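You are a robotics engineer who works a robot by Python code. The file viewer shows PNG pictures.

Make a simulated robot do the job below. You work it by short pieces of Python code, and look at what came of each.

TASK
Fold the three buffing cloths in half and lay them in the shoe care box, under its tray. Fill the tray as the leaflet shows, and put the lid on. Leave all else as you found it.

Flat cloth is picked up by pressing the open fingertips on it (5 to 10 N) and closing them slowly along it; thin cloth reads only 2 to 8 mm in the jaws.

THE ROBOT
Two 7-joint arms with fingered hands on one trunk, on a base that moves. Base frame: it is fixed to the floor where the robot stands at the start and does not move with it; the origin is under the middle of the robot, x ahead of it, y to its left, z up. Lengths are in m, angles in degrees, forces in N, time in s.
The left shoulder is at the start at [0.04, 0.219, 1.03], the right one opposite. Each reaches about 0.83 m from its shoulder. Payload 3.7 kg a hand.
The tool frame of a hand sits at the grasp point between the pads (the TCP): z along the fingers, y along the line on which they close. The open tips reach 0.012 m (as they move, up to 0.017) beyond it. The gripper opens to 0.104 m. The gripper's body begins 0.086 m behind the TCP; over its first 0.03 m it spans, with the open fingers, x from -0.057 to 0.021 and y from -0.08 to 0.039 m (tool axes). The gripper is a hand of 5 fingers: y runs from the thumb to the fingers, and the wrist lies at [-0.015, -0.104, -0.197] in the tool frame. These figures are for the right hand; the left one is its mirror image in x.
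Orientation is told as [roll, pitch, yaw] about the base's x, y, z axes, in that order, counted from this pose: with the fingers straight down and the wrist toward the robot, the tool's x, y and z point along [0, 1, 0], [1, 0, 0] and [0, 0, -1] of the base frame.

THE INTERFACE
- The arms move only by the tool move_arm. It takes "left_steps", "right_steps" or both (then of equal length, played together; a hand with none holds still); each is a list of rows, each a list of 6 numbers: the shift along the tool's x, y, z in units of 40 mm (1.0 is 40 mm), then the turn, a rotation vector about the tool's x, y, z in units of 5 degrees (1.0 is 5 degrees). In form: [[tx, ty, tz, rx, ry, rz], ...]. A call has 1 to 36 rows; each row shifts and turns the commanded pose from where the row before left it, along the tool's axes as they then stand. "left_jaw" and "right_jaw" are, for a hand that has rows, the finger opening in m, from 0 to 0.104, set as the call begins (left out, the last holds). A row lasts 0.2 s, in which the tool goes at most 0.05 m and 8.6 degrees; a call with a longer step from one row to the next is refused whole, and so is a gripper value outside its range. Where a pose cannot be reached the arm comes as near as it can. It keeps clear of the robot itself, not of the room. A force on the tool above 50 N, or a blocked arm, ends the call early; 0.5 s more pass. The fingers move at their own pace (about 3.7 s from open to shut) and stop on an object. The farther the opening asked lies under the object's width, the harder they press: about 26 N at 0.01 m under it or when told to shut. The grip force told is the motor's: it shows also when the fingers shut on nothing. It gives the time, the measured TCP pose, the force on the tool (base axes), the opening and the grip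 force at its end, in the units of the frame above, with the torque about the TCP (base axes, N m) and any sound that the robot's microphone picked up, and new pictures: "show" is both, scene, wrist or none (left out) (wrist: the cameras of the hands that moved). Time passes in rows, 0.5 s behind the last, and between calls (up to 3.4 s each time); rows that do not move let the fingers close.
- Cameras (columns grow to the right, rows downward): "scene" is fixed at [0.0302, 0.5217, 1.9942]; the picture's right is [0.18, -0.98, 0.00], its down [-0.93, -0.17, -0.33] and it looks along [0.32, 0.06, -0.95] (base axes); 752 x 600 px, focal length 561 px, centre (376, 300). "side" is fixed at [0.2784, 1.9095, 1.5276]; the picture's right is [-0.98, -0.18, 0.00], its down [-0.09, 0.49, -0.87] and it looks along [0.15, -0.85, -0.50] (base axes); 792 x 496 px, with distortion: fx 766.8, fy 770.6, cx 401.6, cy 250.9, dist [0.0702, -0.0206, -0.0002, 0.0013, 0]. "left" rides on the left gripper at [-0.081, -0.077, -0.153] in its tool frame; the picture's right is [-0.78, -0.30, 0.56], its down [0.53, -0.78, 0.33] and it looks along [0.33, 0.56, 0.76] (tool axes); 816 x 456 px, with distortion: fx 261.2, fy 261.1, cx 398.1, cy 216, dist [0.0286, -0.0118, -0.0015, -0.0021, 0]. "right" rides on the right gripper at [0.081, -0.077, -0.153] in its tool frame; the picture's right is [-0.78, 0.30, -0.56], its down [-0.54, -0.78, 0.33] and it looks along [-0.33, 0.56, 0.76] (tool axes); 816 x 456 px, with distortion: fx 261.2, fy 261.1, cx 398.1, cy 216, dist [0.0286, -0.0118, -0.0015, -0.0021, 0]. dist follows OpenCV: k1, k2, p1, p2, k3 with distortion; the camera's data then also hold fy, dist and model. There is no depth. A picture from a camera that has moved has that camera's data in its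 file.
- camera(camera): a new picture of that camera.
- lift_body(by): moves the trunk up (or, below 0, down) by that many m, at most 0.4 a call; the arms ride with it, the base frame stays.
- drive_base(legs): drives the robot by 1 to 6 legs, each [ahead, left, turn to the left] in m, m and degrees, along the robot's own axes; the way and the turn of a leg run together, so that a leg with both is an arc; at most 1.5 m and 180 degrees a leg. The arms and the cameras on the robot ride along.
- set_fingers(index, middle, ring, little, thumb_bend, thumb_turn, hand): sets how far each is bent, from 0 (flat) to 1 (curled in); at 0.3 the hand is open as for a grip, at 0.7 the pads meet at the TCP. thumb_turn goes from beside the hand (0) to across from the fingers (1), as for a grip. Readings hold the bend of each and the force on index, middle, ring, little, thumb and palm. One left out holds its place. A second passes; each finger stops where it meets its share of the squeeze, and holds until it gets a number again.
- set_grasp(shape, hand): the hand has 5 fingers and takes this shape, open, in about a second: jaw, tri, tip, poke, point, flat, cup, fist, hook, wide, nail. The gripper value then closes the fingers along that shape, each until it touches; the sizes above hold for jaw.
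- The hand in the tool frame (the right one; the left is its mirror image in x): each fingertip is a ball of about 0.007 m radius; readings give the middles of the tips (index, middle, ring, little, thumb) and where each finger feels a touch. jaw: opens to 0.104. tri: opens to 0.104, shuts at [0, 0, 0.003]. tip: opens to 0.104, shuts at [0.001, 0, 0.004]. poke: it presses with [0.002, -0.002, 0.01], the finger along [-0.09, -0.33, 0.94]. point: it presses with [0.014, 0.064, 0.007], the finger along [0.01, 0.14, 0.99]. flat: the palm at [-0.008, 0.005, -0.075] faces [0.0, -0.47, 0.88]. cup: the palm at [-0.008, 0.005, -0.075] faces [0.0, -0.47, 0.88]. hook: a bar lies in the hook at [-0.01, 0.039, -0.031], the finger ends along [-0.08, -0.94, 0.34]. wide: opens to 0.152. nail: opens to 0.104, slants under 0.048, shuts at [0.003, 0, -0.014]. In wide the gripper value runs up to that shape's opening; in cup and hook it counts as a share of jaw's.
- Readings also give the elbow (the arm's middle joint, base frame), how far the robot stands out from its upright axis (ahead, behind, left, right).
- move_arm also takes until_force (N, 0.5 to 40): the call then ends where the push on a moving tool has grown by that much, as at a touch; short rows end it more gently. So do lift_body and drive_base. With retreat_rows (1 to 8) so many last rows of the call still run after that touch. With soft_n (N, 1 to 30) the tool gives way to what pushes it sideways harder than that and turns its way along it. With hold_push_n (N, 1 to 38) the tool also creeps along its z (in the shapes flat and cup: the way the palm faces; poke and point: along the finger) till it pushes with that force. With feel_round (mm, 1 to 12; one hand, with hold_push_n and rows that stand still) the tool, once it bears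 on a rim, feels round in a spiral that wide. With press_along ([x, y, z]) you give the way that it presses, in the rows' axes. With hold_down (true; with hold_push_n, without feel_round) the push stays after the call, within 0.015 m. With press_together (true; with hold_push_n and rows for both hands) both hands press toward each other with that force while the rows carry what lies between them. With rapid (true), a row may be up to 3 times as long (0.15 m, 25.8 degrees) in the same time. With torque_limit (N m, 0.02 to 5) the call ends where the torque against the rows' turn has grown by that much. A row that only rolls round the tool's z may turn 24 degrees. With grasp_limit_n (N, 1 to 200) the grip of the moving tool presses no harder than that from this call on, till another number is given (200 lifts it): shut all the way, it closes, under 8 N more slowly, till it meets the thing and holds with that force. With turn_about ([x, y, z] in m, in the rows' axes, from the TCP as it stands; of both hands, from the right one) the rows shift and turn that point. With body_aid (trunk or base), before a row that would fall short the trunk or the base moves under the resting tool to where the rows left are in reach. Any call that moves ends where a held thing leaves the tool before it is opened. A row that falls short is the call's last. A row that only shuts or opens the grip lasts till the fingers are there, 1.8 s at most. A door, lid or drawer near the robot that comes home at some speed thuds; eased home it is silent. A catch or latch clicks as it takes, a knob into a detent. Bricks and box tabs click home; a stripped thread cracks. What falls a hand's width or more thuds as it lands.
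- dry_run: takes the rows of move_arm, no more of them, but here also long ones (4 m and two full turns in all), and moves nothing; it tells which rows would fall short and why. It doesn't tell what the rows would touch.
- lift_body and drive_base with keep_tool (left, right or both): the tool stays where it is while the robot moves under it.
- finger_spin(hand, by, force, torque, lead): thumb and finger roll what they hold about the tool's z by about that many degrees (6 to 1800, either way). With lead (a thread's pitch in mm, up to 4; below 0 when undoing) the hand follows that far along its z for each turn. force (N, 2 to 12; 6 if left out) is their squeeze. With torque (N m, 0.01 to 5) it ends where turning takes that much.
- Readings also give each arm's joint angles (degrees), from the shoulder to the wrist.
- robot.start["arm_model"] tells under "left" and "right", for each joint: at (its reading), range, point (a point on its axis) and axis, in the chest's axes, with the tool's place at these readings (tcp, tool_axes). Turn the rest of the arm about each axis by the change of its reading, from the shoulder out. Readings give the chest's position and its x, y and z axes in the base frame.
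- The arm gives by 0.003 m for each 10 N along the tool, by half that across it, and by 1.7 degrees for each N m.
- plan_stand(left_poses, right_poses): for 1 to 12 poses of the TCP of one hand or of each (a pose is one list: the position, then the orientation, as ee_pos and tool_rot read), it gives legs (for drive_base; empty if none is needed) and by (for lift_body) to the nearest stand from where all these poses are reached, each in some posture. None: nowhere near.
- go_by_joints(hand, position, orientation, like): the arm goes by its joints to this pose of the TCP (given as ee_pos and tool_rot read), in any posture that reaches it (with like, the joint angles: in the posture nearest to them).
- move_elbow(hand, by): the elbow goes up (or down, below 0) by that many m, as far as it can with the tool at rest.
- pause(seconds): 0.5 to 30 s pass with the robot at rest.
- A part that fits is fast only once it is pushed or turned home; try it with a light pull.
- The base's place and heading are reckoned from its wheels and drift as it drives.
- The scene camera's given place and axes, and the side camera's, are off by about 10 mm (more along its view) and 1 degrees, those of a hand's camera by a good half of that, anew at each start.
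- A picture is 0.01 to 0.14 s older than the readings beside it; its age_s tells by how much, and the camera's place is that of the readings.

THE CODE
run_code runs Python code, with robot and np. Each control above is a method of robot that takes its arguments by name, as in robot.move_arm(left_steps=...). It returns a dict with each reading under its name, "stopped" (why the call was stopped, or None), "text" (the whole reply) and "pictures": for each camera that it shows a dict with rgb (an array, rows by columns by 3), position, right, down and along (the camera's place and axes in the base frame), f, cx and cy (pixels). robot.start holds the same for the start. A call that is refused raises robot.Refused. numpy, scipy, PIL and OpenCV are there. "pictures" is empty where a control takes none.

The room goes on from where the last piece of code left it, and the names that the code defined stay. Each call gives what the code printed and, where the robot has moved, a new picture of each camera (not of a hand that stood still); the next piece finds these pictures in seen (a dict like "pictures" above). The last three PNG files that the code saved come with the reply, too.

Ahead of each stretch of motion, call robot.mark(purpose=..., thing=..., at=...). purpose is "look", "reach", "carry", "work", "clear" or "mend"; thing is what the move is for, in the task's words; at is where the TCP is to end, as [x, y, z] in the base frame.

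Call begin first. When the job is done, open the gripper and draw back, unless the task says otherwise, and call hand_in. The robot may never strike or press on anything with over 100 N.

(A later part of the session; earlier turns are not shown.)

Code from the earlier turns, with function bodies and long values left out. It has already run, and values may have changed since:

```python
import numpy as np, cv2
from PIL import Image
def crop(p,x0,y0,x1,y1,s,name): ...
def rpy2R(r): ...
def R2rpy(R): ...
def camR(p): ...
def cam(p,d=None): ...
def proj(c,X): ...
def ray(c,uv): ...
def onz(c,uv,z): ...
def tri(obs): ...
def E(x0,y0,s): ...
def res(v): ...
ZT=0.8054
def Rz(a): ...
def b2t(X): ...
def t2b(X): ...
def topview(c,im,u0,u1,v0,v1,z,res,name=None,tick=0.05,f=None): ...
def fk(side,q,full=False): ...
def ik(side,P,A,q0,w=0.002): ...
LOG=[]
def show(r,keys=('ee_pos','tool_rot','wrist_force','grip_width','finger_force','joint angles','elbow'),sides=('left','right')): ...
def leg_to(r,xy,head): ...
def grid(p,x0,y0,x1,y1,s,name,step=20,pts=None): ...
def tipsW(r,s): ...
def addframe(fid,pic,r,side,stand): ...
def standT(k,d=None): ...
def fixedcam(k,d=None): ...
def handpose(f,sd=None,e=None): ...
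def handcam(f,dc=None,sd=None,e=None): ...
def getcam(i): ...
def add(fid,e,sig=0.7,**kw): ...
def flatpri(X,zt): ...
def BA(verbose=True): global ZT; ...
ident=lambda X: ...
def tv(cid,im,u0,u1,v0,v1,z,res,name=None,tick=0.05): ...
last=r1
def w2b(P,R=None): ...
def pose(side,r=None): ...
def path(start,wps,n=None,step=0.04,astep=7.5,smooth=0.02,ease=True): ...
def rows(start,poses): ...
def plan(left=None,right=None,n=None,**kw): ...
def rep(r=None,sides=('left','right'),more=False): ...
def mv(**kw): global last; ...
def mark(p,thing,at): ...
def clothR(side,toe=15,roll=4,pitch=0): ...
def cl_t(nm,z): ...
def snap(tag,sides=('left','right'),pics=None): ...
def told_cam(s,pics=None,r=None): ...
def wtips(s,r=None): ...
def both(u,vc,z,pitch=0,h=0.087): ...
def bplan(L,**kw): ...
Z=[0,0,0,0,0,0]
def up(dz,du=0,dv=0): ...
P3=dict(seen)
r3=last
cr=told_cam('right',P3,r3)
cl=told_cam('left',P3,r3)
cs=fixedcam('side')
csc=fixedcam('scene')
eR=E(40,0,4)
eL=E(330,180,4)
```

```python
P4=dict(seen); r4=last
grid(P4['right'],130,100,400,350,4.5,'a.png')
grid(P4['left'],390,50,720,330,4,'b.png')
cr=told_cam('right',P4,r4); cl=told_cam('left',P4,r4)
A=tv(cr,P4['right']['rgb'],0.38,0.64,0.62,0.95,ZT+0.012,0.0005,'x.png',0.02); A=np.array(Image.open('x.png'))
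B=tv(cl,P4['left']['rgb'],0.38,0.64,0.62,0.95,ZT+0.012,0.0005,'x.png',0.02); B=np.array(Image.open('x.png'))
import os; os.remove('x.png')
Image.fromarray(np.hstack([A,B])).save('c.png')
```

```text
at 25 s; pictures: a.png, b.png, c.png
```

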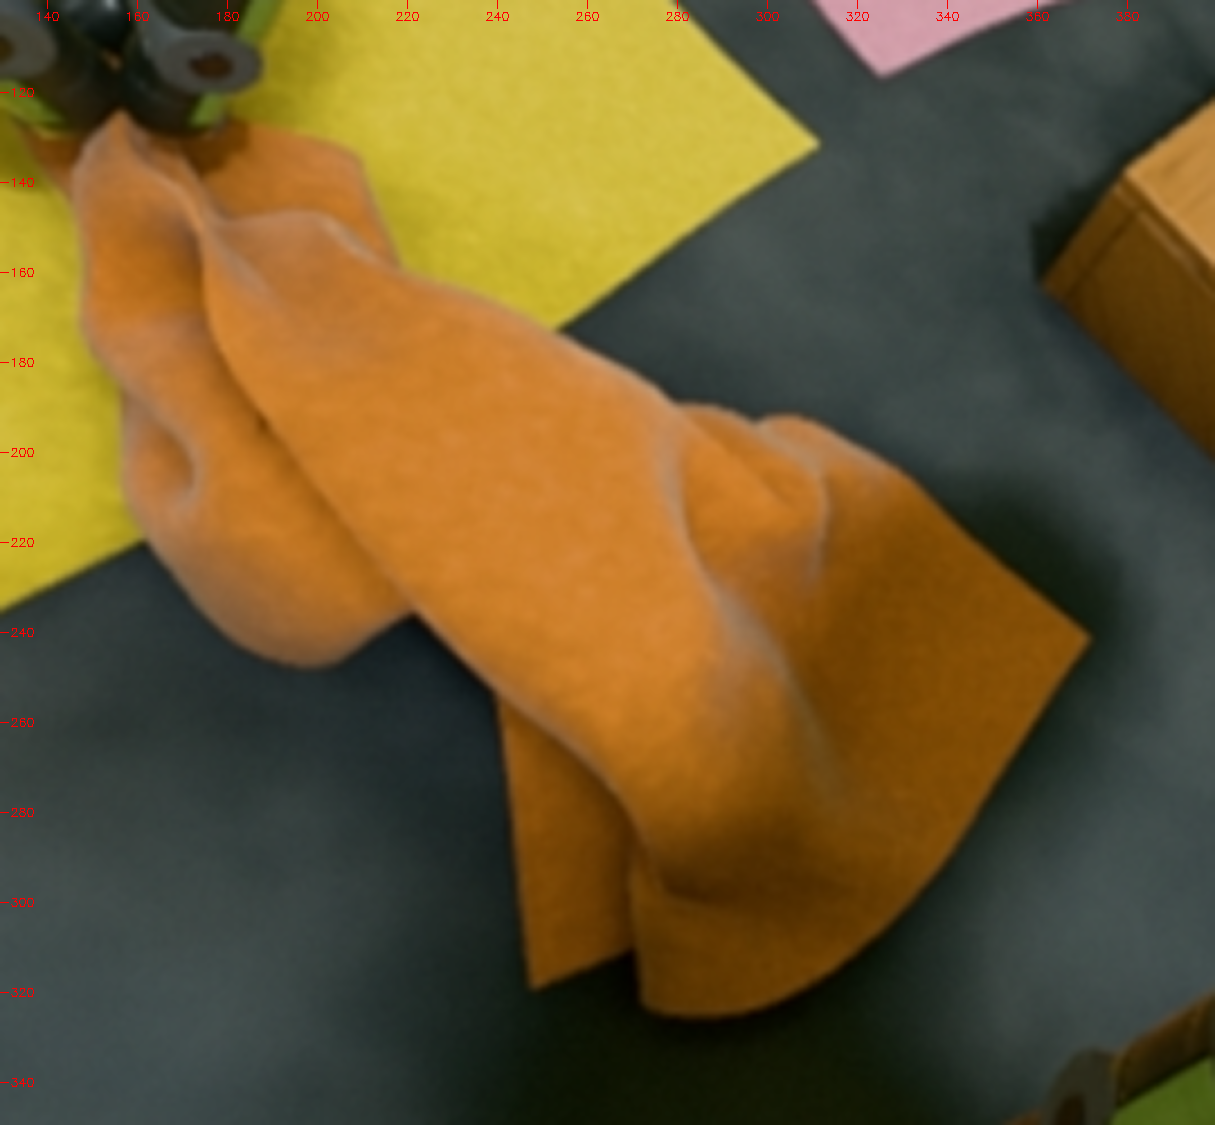

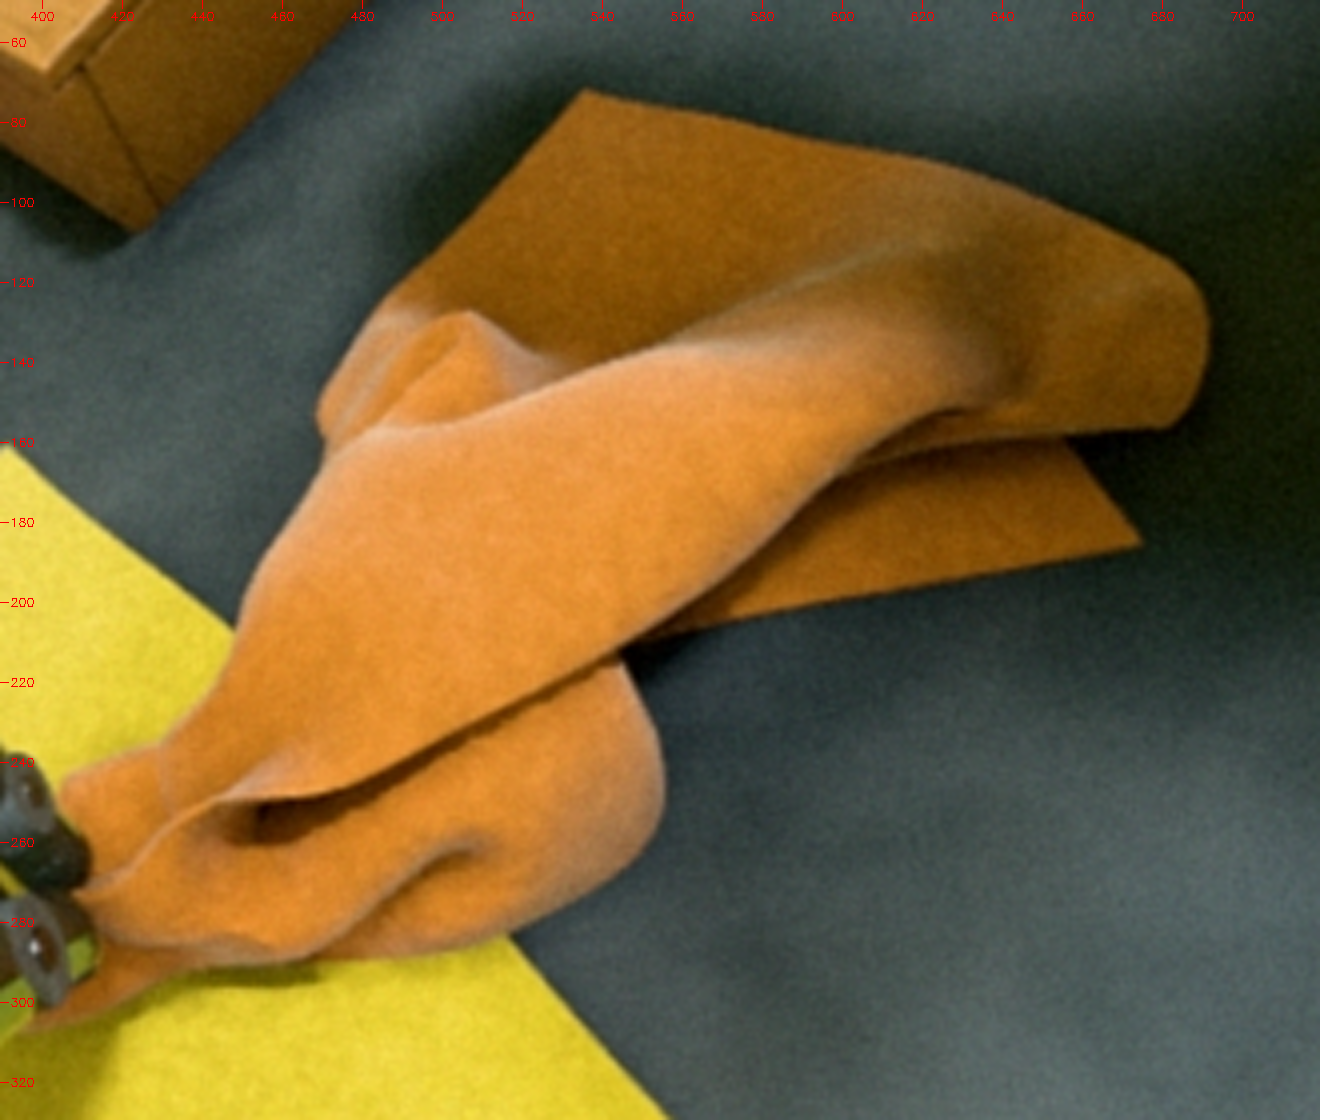

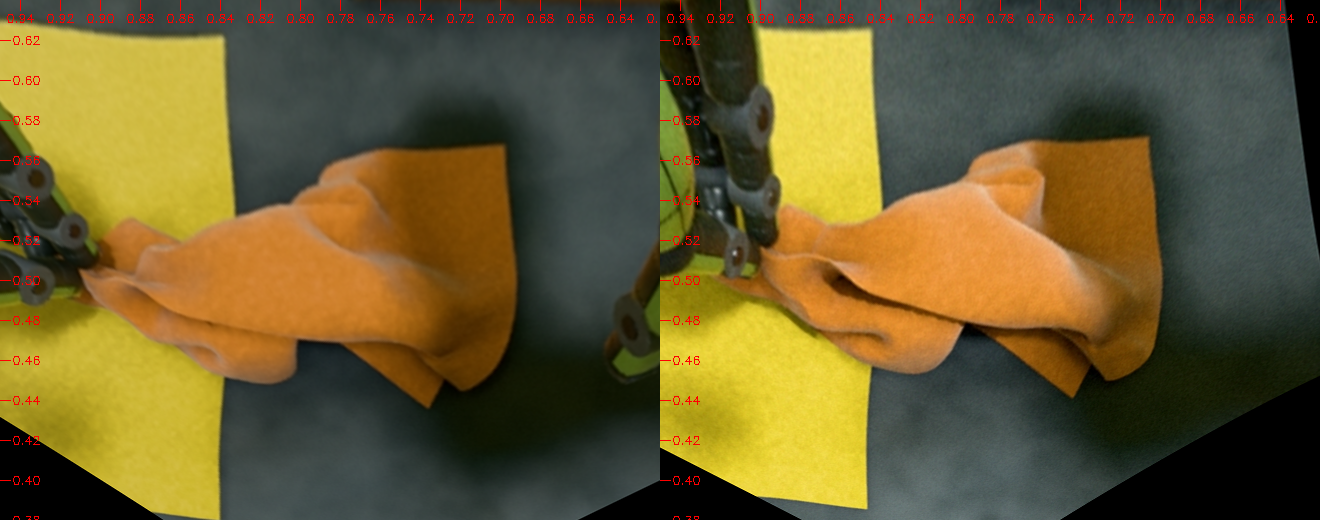

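```python
Rr=clothR('right',toe=0,roll=55)
pl=plan(left=[([0.505,0.85,0.95],None),([0.50,0.83,1.08],None)],right=[([0.49,0.66,0.965],Rr)],step=0.02)
d=robot.dry_run(**pl); print(len(pl['left_steps']),d['text'])
if d['text'].startswith('every row'):
    mark('mend','orange buffing cloth',[0.49,0.66,0.965])
    mv(**pl,right_jaw=0.08); rep(more=True)
```

```text
15 every row is in reach
left fingertips at the last pose, as now bent (base frame): [[0.203, 0.944, 1.078], [0.199, 0.961, 1.078], [0.204, 0.977, 1.077], [0.205, 0.994, 1.089], [0.19, 0.948, 1.078]]
right fingertips at the last pose, as now bent (base frame): [[0.304, 0.81, 0.968], [0.307, 0.801, 0.953], [0.312, 0.789, 0.941], [0.316, 0.765, 0.94], [0.193, 0.769, 0.963]]
t 28.6 stopped: None {}
  left [0.5006 0.8305 1.0805] [ -3.8  -1.2 -15.3] F [ 0.  -0.2  0.2] w 0.0 ff [0.0, 0.0, 0.0, 0.0, 0.0, 0.0] q [ 39  52  -8 122  66 -99  23]
     tips [[-0.0056, -0.0034, 0.0014], [0.0108, -0.0057, 0.0015], [0.0271, 0.0, 0.0012], [0.0427, 0.0017, -0.0119], [-0.0009, -0.0148, 0.0016]] T [0.03, 0.03, 0.01] grip 26.3
  right [0.4908 0.6597 0.9642] [55.1 -0.1 -0.2] F [ 0.2 -0.2  0.5] w 0.0801 ff [0.0, 0.1, 0.0, 0.1, 0.0, 0.0] q [  41   24  -66  117 -164   53  -76]
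     tips [[0.0061, 0.0472, 0.0033], [-0.0114, 0.047, 0.0037], [-0.0279, 0.0471, -0.0001], [-0.0433, 0.048, -0.0136], [0.0008, -0.048, 0.0024]] T [-0.06, 0.02, 0.04] grip 0.2
at 29 s; pictures: scene, right, left, side
```

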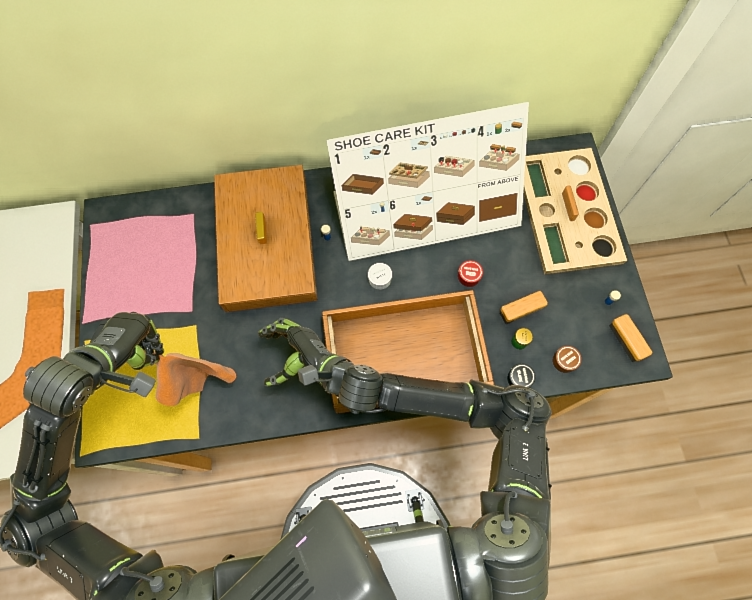

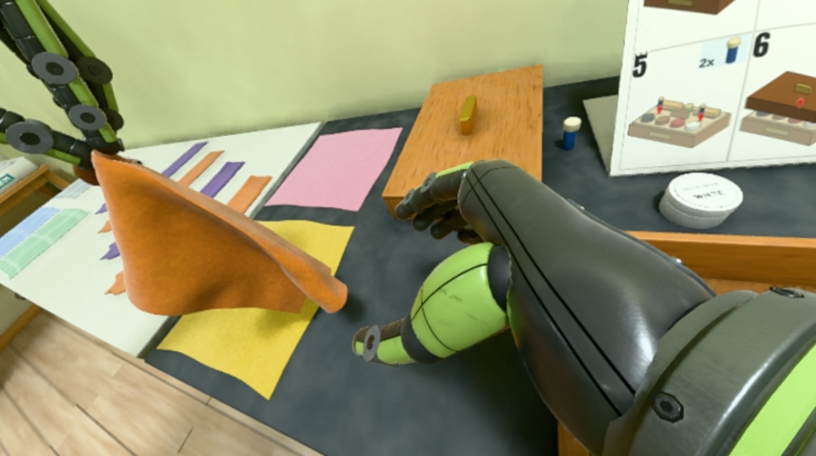

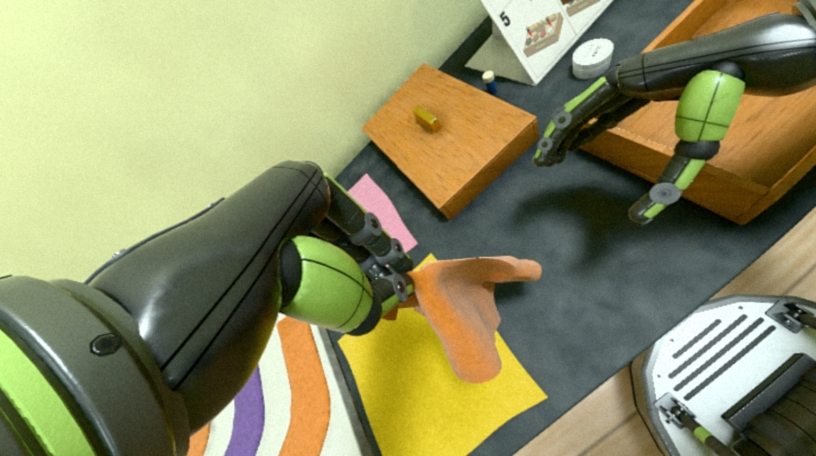

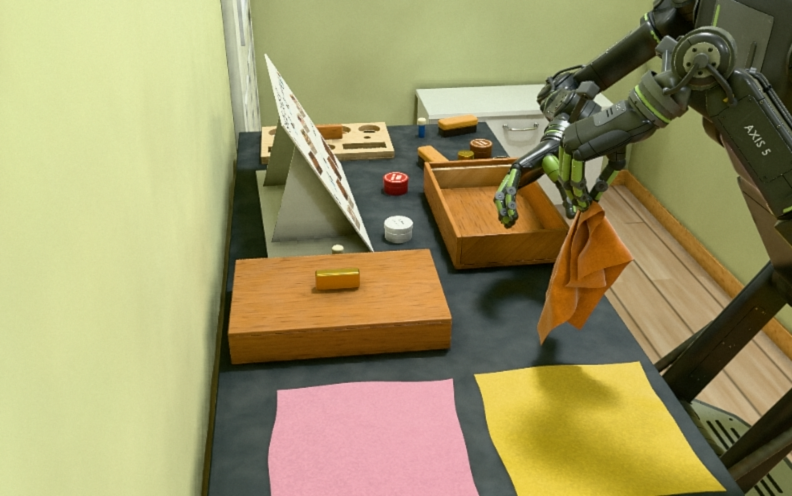

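```python
P5=dict(seen); r5=last
grid(P5['right'],60,130,380,340,4,'a.png')
grid(P5['left'],380,230,580,400,6,'b.png')
grid(P5['scene'],140,330,260,420,9,'c.png')
```

```text
at 29 s; pictures: a.png, b.png, c.png
```

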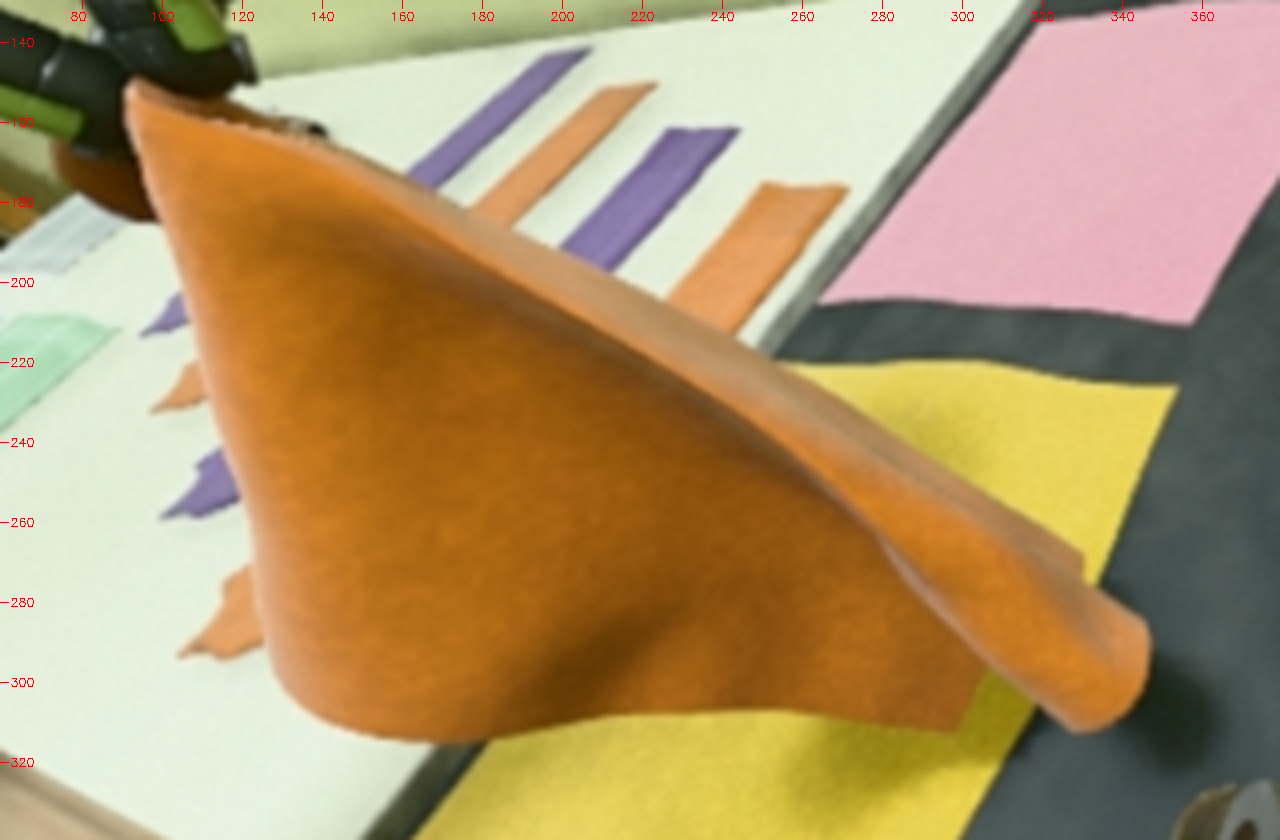

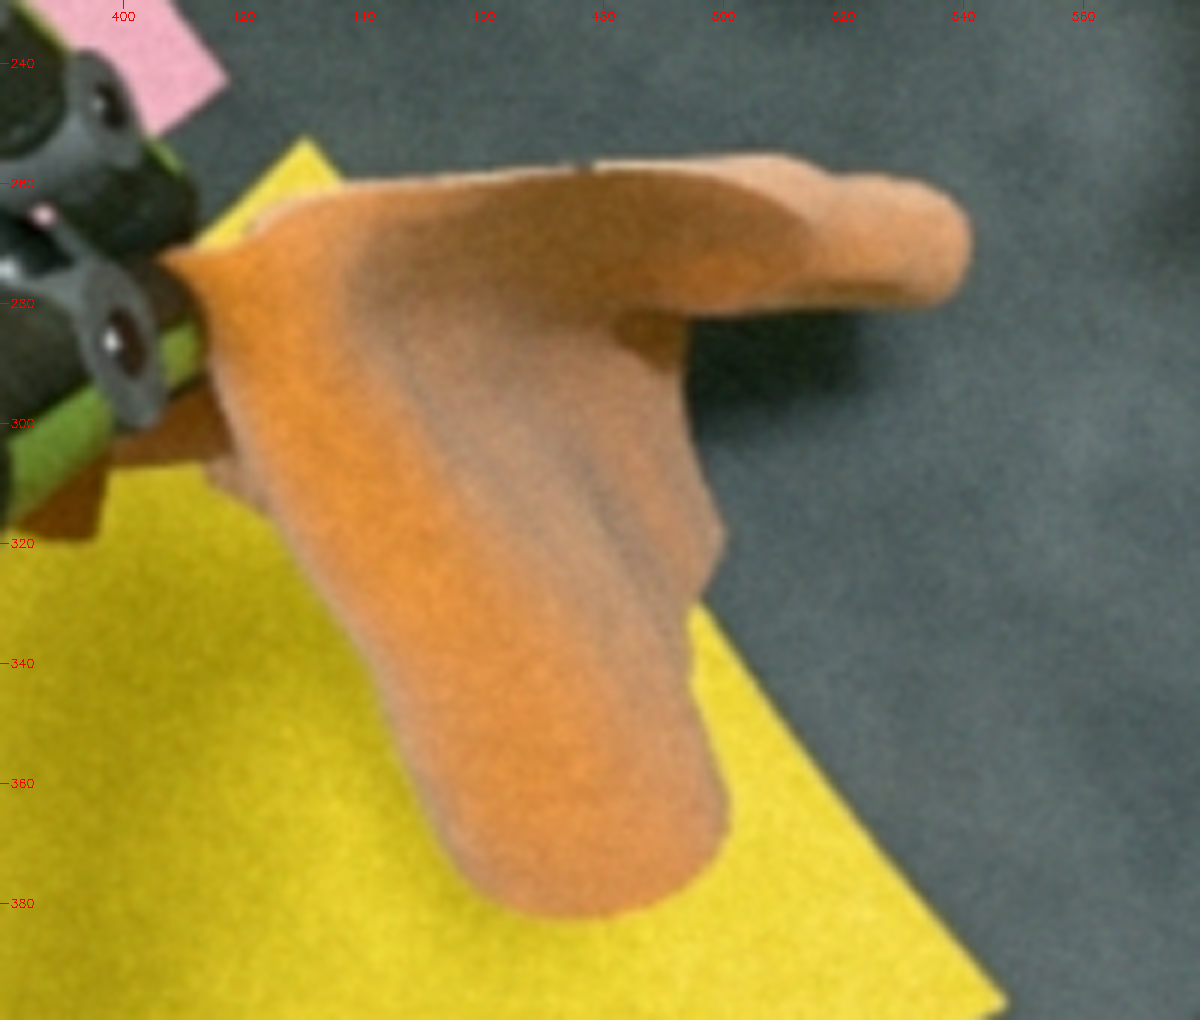

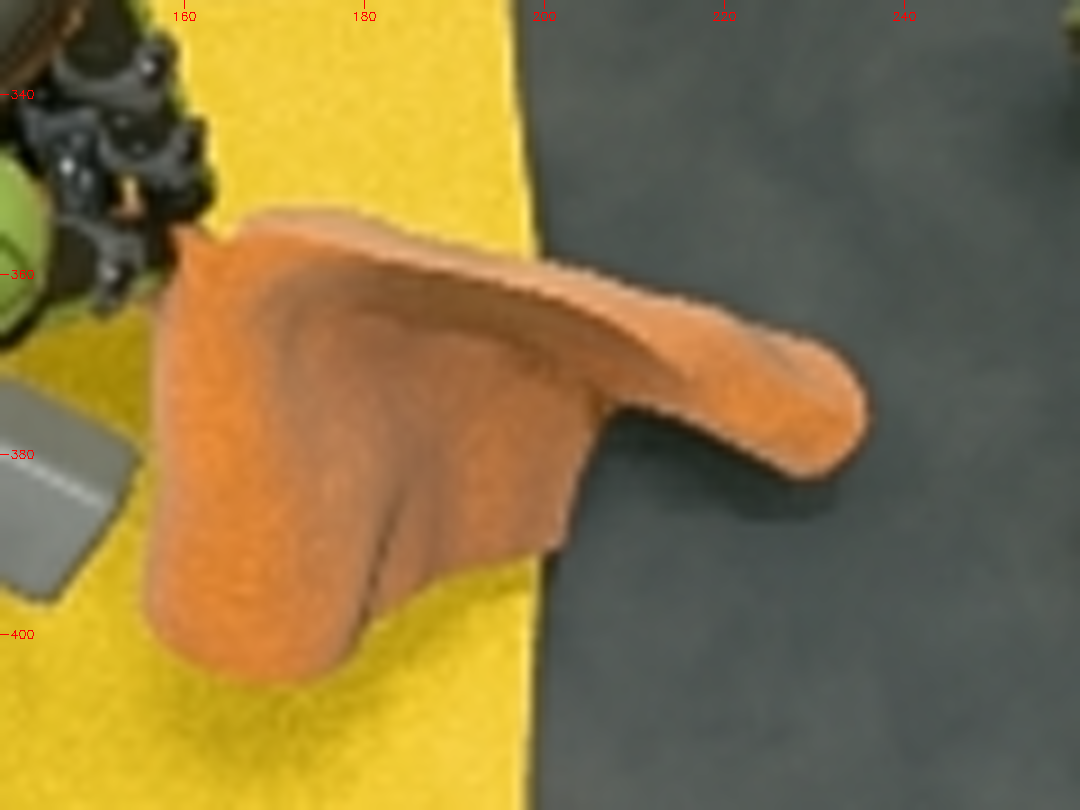

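```python
cr=told_cam('right',P5,r5); cl=told_cam('left',P5,r5)
eR=E(60,130,4); eL=E(380,230,6); eS=E(140,330,9)
Q={}
for nm,a,b,c in[('tip',(1135,695),(972,243),(865,425)),('near corner',(957,731),(725,535),(562,546)),('apex',(128,88),(160,258),(175,230)),('kink',(900,555),(812,230),(685,385))]:
    X=tri([(cr,eR(*a)),(cl,eL(*b)),(csc,eS(*c))]); Q[nm]=X; print(nm,X,proj(cr,X)[0]-eR(*a),proj(cl,X)[0]-eL(*b),proj(csc,X)[0]-eS(*c))
Q['far corner']=tri([(cr,eR(1085,555)),(cs,(542,343))]); print(Q['far corner'],proj(cs,Q['far corner']))
for k in('near corner','far corner','apex','kink'): print(k,np.linalg.norm(Q[k]-Q['tip']),np.linalg.norm(Q[k]-Q['apex']))
```

```text
tip [0.4797 0.7436 0.884 ] [-0.665  2.889] [-1.7976 -2.586 ] [-0.4202  0.3033]
near corner [0.471  0.8218 0.8518] [0.1107 0.1774] [0.4408 0.1522] [-0.2586 -0.2644]
apex [0.4887 0.8261 1.0791] [ 0.3992 -1.2842] [1.7509 1.2341] [-0.3362 -0.2708]
kink [0.4799 0.7663 0.952 ] [-0.5275  2.9857] [ 1.0021 -0.9239] [-0.9651 -1.1532]
[0.5325 0.8223 0.837 ] [[537.551  342.0619]]
near corner 0.08500636235076049 0.22804667253888664
far corner 0.10583345875665486 0.2460421886507422
apex 0.21200412170706395 0.0
kink 0.07175025588641483 0.14065705508882842
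at 29 s; pictures: none, as the robot has not moved
```

```python
Rr=clothR('right',toe=0,roll=62); g=np.array([0.483,0.774,0.912])
pl=plan(right=[(g-Rr[:,2]*0.05,Rr),(g,Rr)],step=0.025)
d=robot.dry_run(**pl); print(d['text'])
if d['text'].startswith('every row'):
    mark('mend','orange buffing cloth',g)
    mv(**pl,right_jaw=0.06); rep(more=True)
```

```text
right hand would fall short: row 3, 4, 5, 6, 7, 8 (row 3: joint 5 at its end (1 is at the shoulder); short by 0.016 m and 1.0 degrees; another posture of the arm reaches the last pose; with body_aid the robot looks for a place from which the rows are in reach)
right fingertips at the last pose, as now bent (base frame): [[0.249, 0.912, 0.916], [0.251, 0.905, 0.901], [0.255, 0.894, 0.888], [0.262, 0.876, 0.881], [0.16, 0.879, 0.911]]
at 30 s; pictures: scene, side
```

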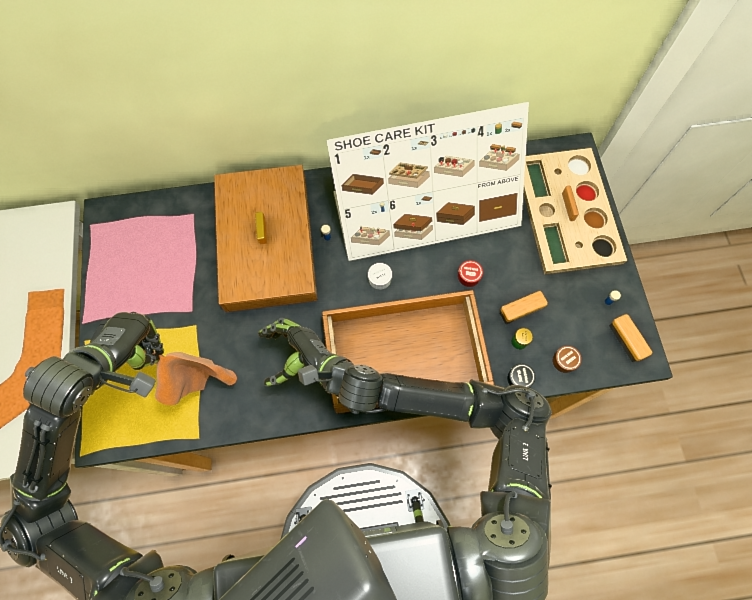

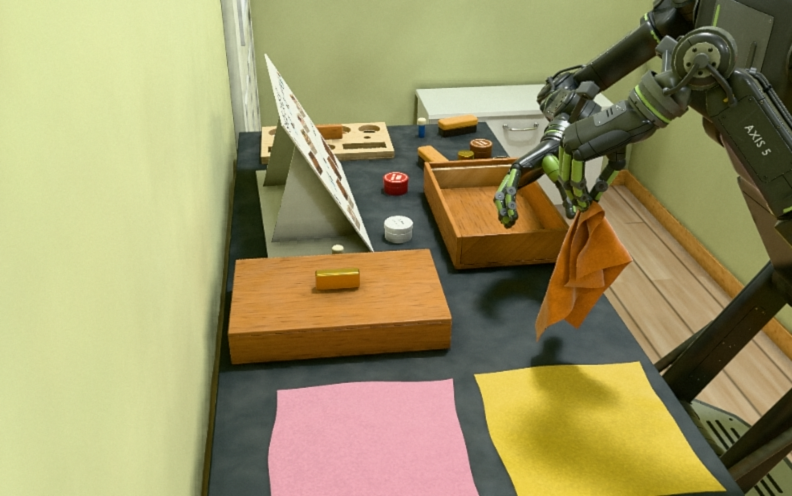

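```python
for roll,dv,dz,toe in[(45,0,0,0),(45,-0.06,0,0),(45,-0.06,0.03,0),(50,-0.10,0.03,0),(45,-0.06,0,15),(45,0,0,15)]:
    Rr=clothR('right',toe=toe,roll=roll); g=np.array([0.483,0.774+dv,0.912+dz])
    pl=plan(right=[(g-Rr[:,2]*0.03,Rr),(g,Rr)],left=[(pose('left')[0]+[0,dv,dz],None)],step=0.02)
    print(roll,dv,dz,toe,robot.dry_run(**pl)['text'].split('\n')[0])
```

```text
45 0 0 0 right hand would fall short: row 2, 3, 4, 5, 6, 7, 8 (row 2: joint 5 at its end (1 is at the shoulder); short by 0.009 m and 1.0 degrees; another posture of the arm reaches the last pose; with body_aid the robot looks for a place from which the rows are in reach)
45 -0.06 0 0 right hand would fall short: row 2, 3, 4, 5 (row 2: joint 5 at its end (1 is at the shoulder); short by 0.01 m and 2.0 degrees; another posture of the arm reaches the last pose; with body_aid the robot looks for a place from which the rows are in reach)
45 -0.06 0.03 0 every row is in reach
50 -0.1 0.03 0 right hand would fall short: row 6 (row 6: joint 5 at its end (1 is at the shoulder); short by 0.006 m and 0.0 degrees; another posture of the arm reaches the last pose; with body_aid the robot looks for a place from which the rows are in reach)
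45 -0.06 0 15 right hand would fall short: row 4, 5 (row 4: joint 5 at its end (1 is at the shoulder); short by 0.013 m and 2.0 degrees; another posture of the arm reaches the last pose; with body_aid the robot looks for a place from which the rows are in reach)
45 0 0 15 right hand would fall short: row 3, 4, 5, 6, 7, 8 (row 3: joint 5 at its end (1 is at the shoulder); short by 0.016 m and 3.0 degrees; another posture of the arm reaches the last pose; with body_aid the robot looks for a place from which the rows are in reach)
at 30 s; pictures: scene, side
```

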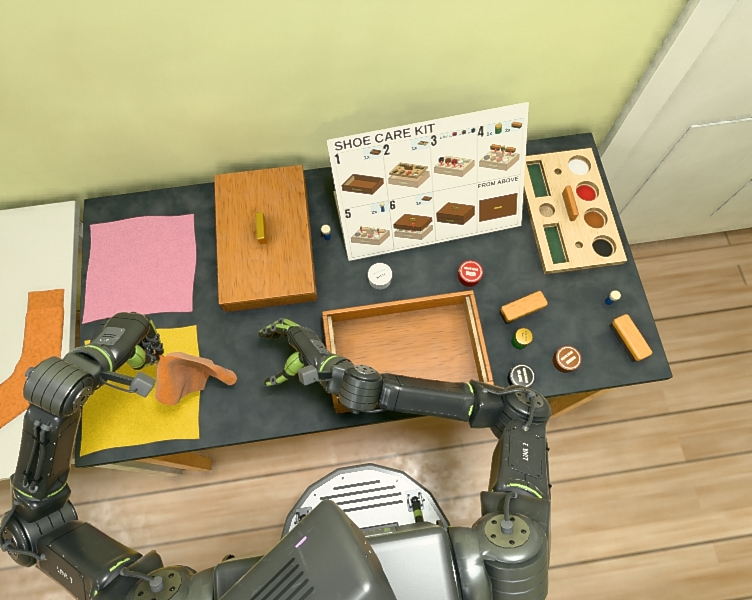

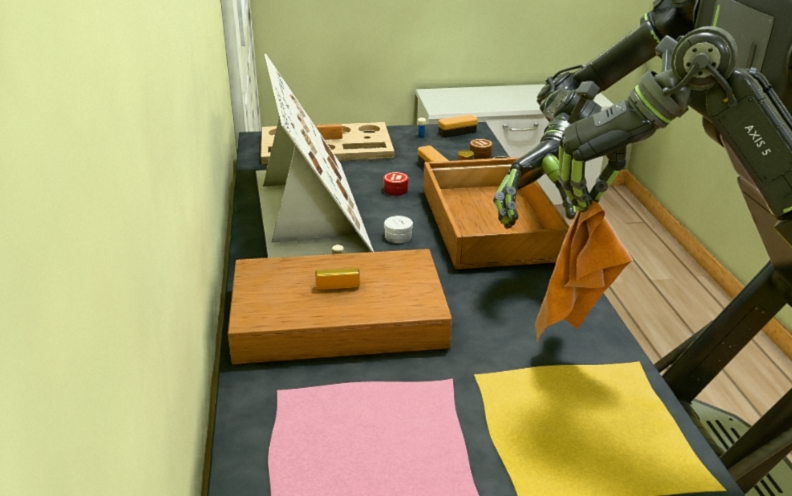

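```python
Rr=clothR('right',toe=0,roll=45); g=np.array([0.483,0.714,0.942])
pl=plan(right=[(g-Rr[:,2]*0.03,Rr),(g,Rr)],left=[(pose('left')[0]+[0,-0.06,0.03],None)],step=0.012)
mark('mend','orange buffing cloth',g)
mv(**pl,right_jaw=0.06); rep(more=True)
```

```text
t 32.4 stopped: None {}
  left [0.5004 0.7698 1.1095] [ -3.9  -1.2 -15.2] F [-0.1 -0.3 -0.3] w 0.0 ff [0.0, 0.0, 0.0, 0.0, 0.1, 0.1] q [ 57  51 -26 124  68 -99  37]
     tips [[-0.0056, -0.0034, 0.0014], [0.0108, -0.0057, 0.0015], [0.0271, 0.0, 0.0012], [0.0427, 0.0017, -0.0119], [-0.0009, -0.0148, 0.0016]] T [0.04, 0.0, 0.03] grip 26.3
  right [0.483  0.7139 0.9428] [45.2  0.1  0.1] F [-0.2 -0.   0.4] w 0.0598 ff [0.0, 0.1, 0.0, 0.0, 0.0, 0.0] q [  70   14  -97  109 -164   58  -49]
     tips [[0.0061, 0.037, 0.0045], [-0.0111, 0.0372, 0.0038], [-0.0277, 0.0384, -0.0006], [-0.0435, 0.0401, -0.0122], [0.0001, -0.0382, 0.003]] T [-0.05, -0.01, -0.01] grip 0.1
at 33 s; pictures: scene, right, left, side
```

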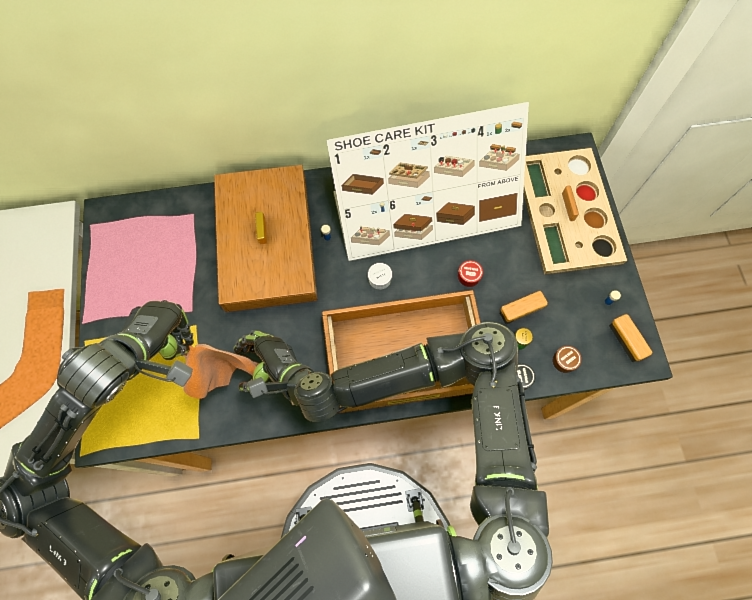

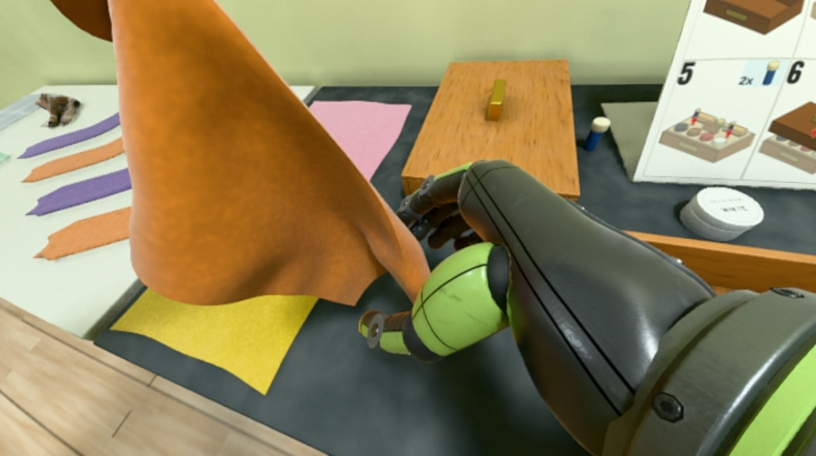

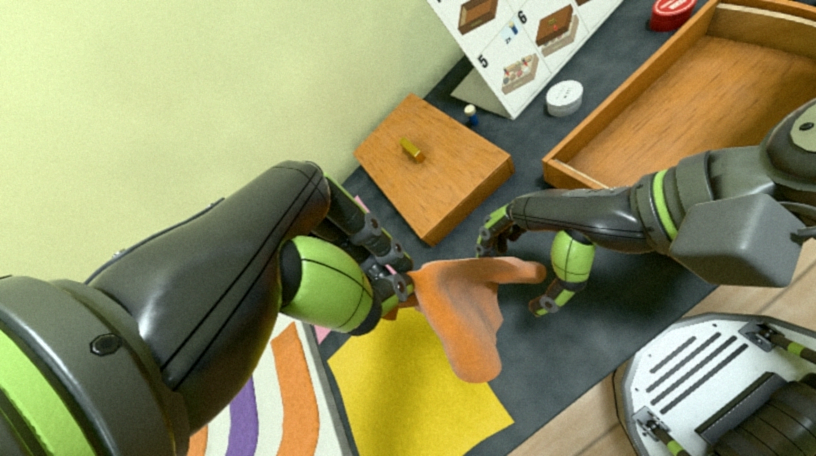

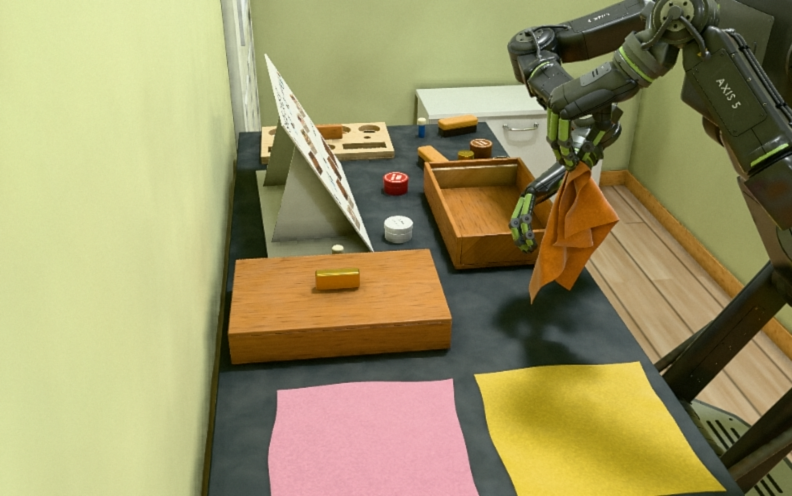

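```python
mv(right_steps=[Z]*3,right_jaw=0); rep(more=True)
pp=robot.camera(camera='left'); print(type(pp), list(pp)[:5])
```

```text
t 36.1 stopped: None {}
  left [0.5005 0.77   1.1094] [ -3.9  -1.2 -15.2] F [-0.  -0.4 -0.2] w 0.0 ff [0.0, 0.1, 0.1, 0.0, 0.1, 0.0] q [ 57  51 -26 124  68 -99  37]
     tips [[-0.0056, -0.0034, 0.0014], [0.0108, -0.0057, 0.0015], [0.0271, 0.0, 0.0012], [0.0427, 0.0017, -0.0119], [-0.0009, -0.0148, 0.0016]] T [0.05, 0.02, 0.03] grip 25.8
  right [0.4826 0.7142 0.9423] [45.1  0.2  0.2] F [-0.  -0.1  0.2] w 0.0 ff [0.1, 0.0, 0.0, 0.0, 0.0, 0.1] q [  70   14  -97  109 -164   58  -49]
     tips [[0.007, 0.0042, 0.005], [-0.0126, 0.0041, 0.0042], [-0.0271, 0.0004, 0.0013], [-0.0431, 0.0014, -0.0121], [0.0006, -0.0084, 0.004]] T [0.0, -0.01, 0.01] grip 25.7
<class 'dict'> ['stopped', 'text', 'taken', 'pictures']
at 37 s; pictures: scene, right, side
```

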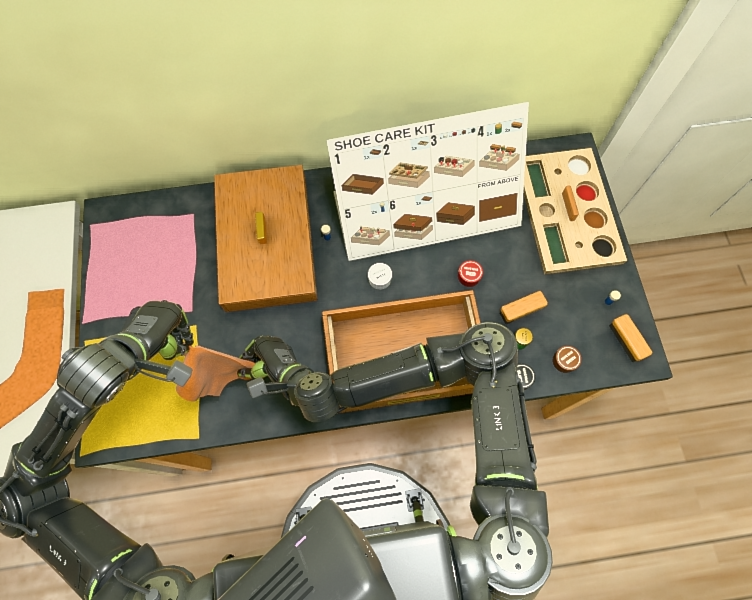

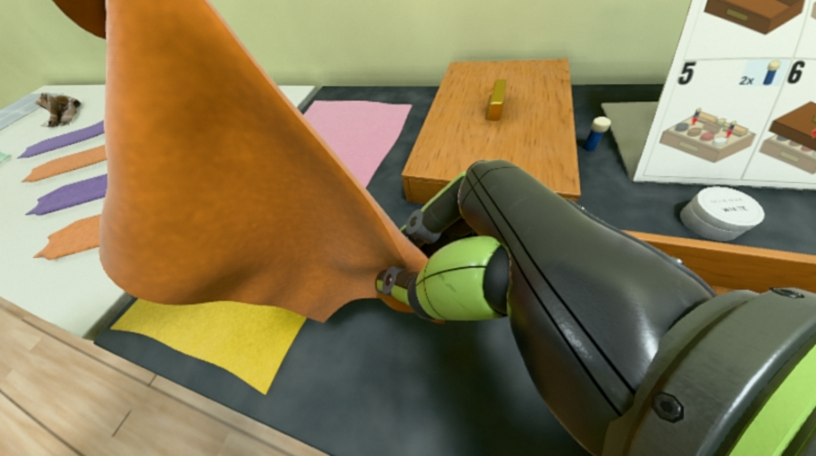

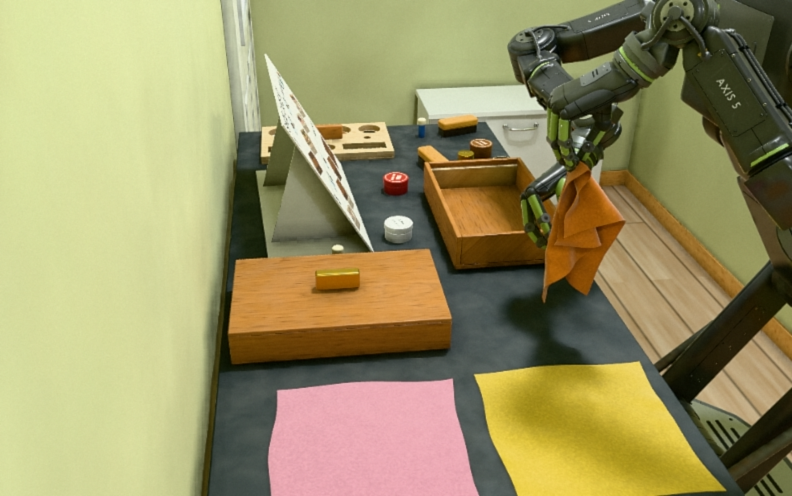

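```python
Pl,Rl=pose('left'); Pr,Rr=pose('right')
c0=(Pl+Pr)/2; d0=Pl-Pr; a0=np.arctan2(d0[2],d0[1]); L0=np.hypot(d0[1],d0[2]); print(d0,L0)
c1=np.array([0.51,0.60,1.045]); WL=[];WR=[]
for t in np.linspace(0,1,7)[1:]:
    a=a0+(np.radians(5)-a0)*t; c=c0+(c1-c0)*np.array([t,t*t,t]); L=L0-0.004*min(1,3*t); d=np.array([d0[0]*(1-t)+0.008*t,L*np.cos(a),L*np.sin(a)])
    WL.append((c+d/2,None)); WR.append((c-d/2,clothR('right',toe=15*t,roll=45-39*t)))
pl=plan(left=WL,right=WR,n=16)
d=robot.dry_run(**pl); print(d['text'])
if d['text'].startswith('every row'):
    mark('carry','orange buffing cloth',WR[-1][0]); mv(**pl); rep(more=True)
```

```text
[0.0179 0.0558 0.1671] 0.17617316665180707
every row is in reach
left fingertips at the last pose, as now bent (base frame): [[0.261, 0.811, 1.051], [0.257, 0.828, 1.051], [0.262, 0.844, 1.05], [0.263, 0.861, 1.062], [0.248, 0.816, 1.05]]
right fingertips at the last pose, as now bent (base frame): [[0.309, 0.66, 1.033], [0.32, 0.644, 1.031], [0.324, 0.63, 1.034], [0.335, 0.616, 1.045], [0.302, 0.647, 1.033]]
t 41.1 stopped: None {}
  left [0.513  0.6861 1.0531] [ -3.9  -1.2 -15.2] F [ 0.6 -0.8  0.3] w 0.0 ff [0.0, 0.0, 0.1, 0.1, 0.0, 0.1] q [ 55  39 -38 125  52 -98  45]
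     tips [[-0.0056, -0.0034, 0.0014], [0.0108, -0.0057, 0.0015], [0.0271, 0.0, 0.0012], [0.0427, 0.0017, -0.0119], [-0.0009, -0.0148, 0.0016]] T [0.0, 0.11, 0.0] grip 26.6
  right [0.5054 0.5142 1.038 ] [ 5.8 -1.7 14.7] F [0.2 0.5 0. ] w 0.0 ff [0.0, 0.0, 0.0, 0.0, 0.0, 0.1] q [ 105   35 -102  123 -120   66  -95]
     tips [[0.007, 0.0042, 0.005], [-0.0126, 0.0041, 0.0042], [-0.0271, 0.0004, 0.0013], [-0.0431, 0.0014, -0.0121], [0.0006, -0.0084, 0.004]] T [0.0, 0.03, 0.01] grip 25.2
at 41 s; pictures: scene, right, left, side
```

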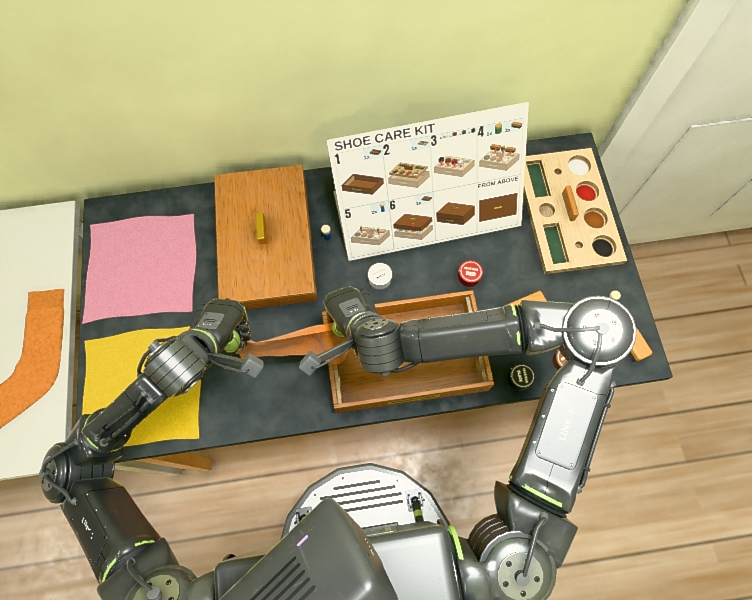

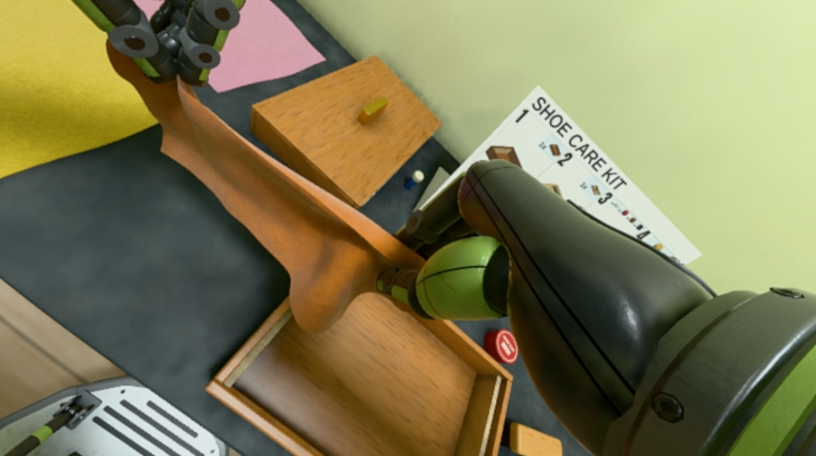

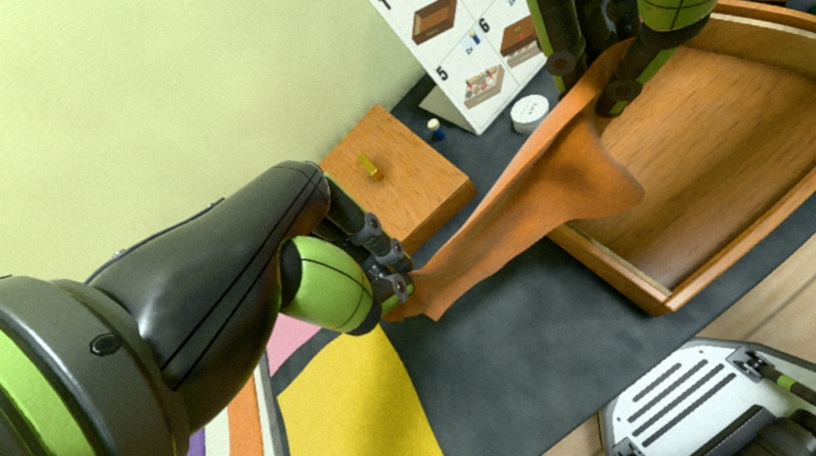

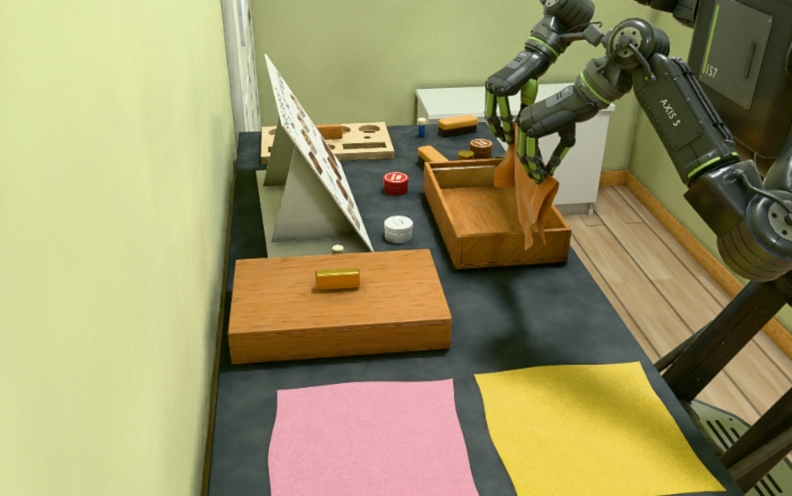

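```python
P6=dict(seen); r6=last
grid(P6['right'],90,20,460,350,3.5,'a.png')
grid(P6['left'],370,20,670,340,3.5,'b.png')
grid(P6['side'],470,90,600,270,6,'c.png')
```

```text
at 41 s; pictures: a.png, b.png, c.png
```

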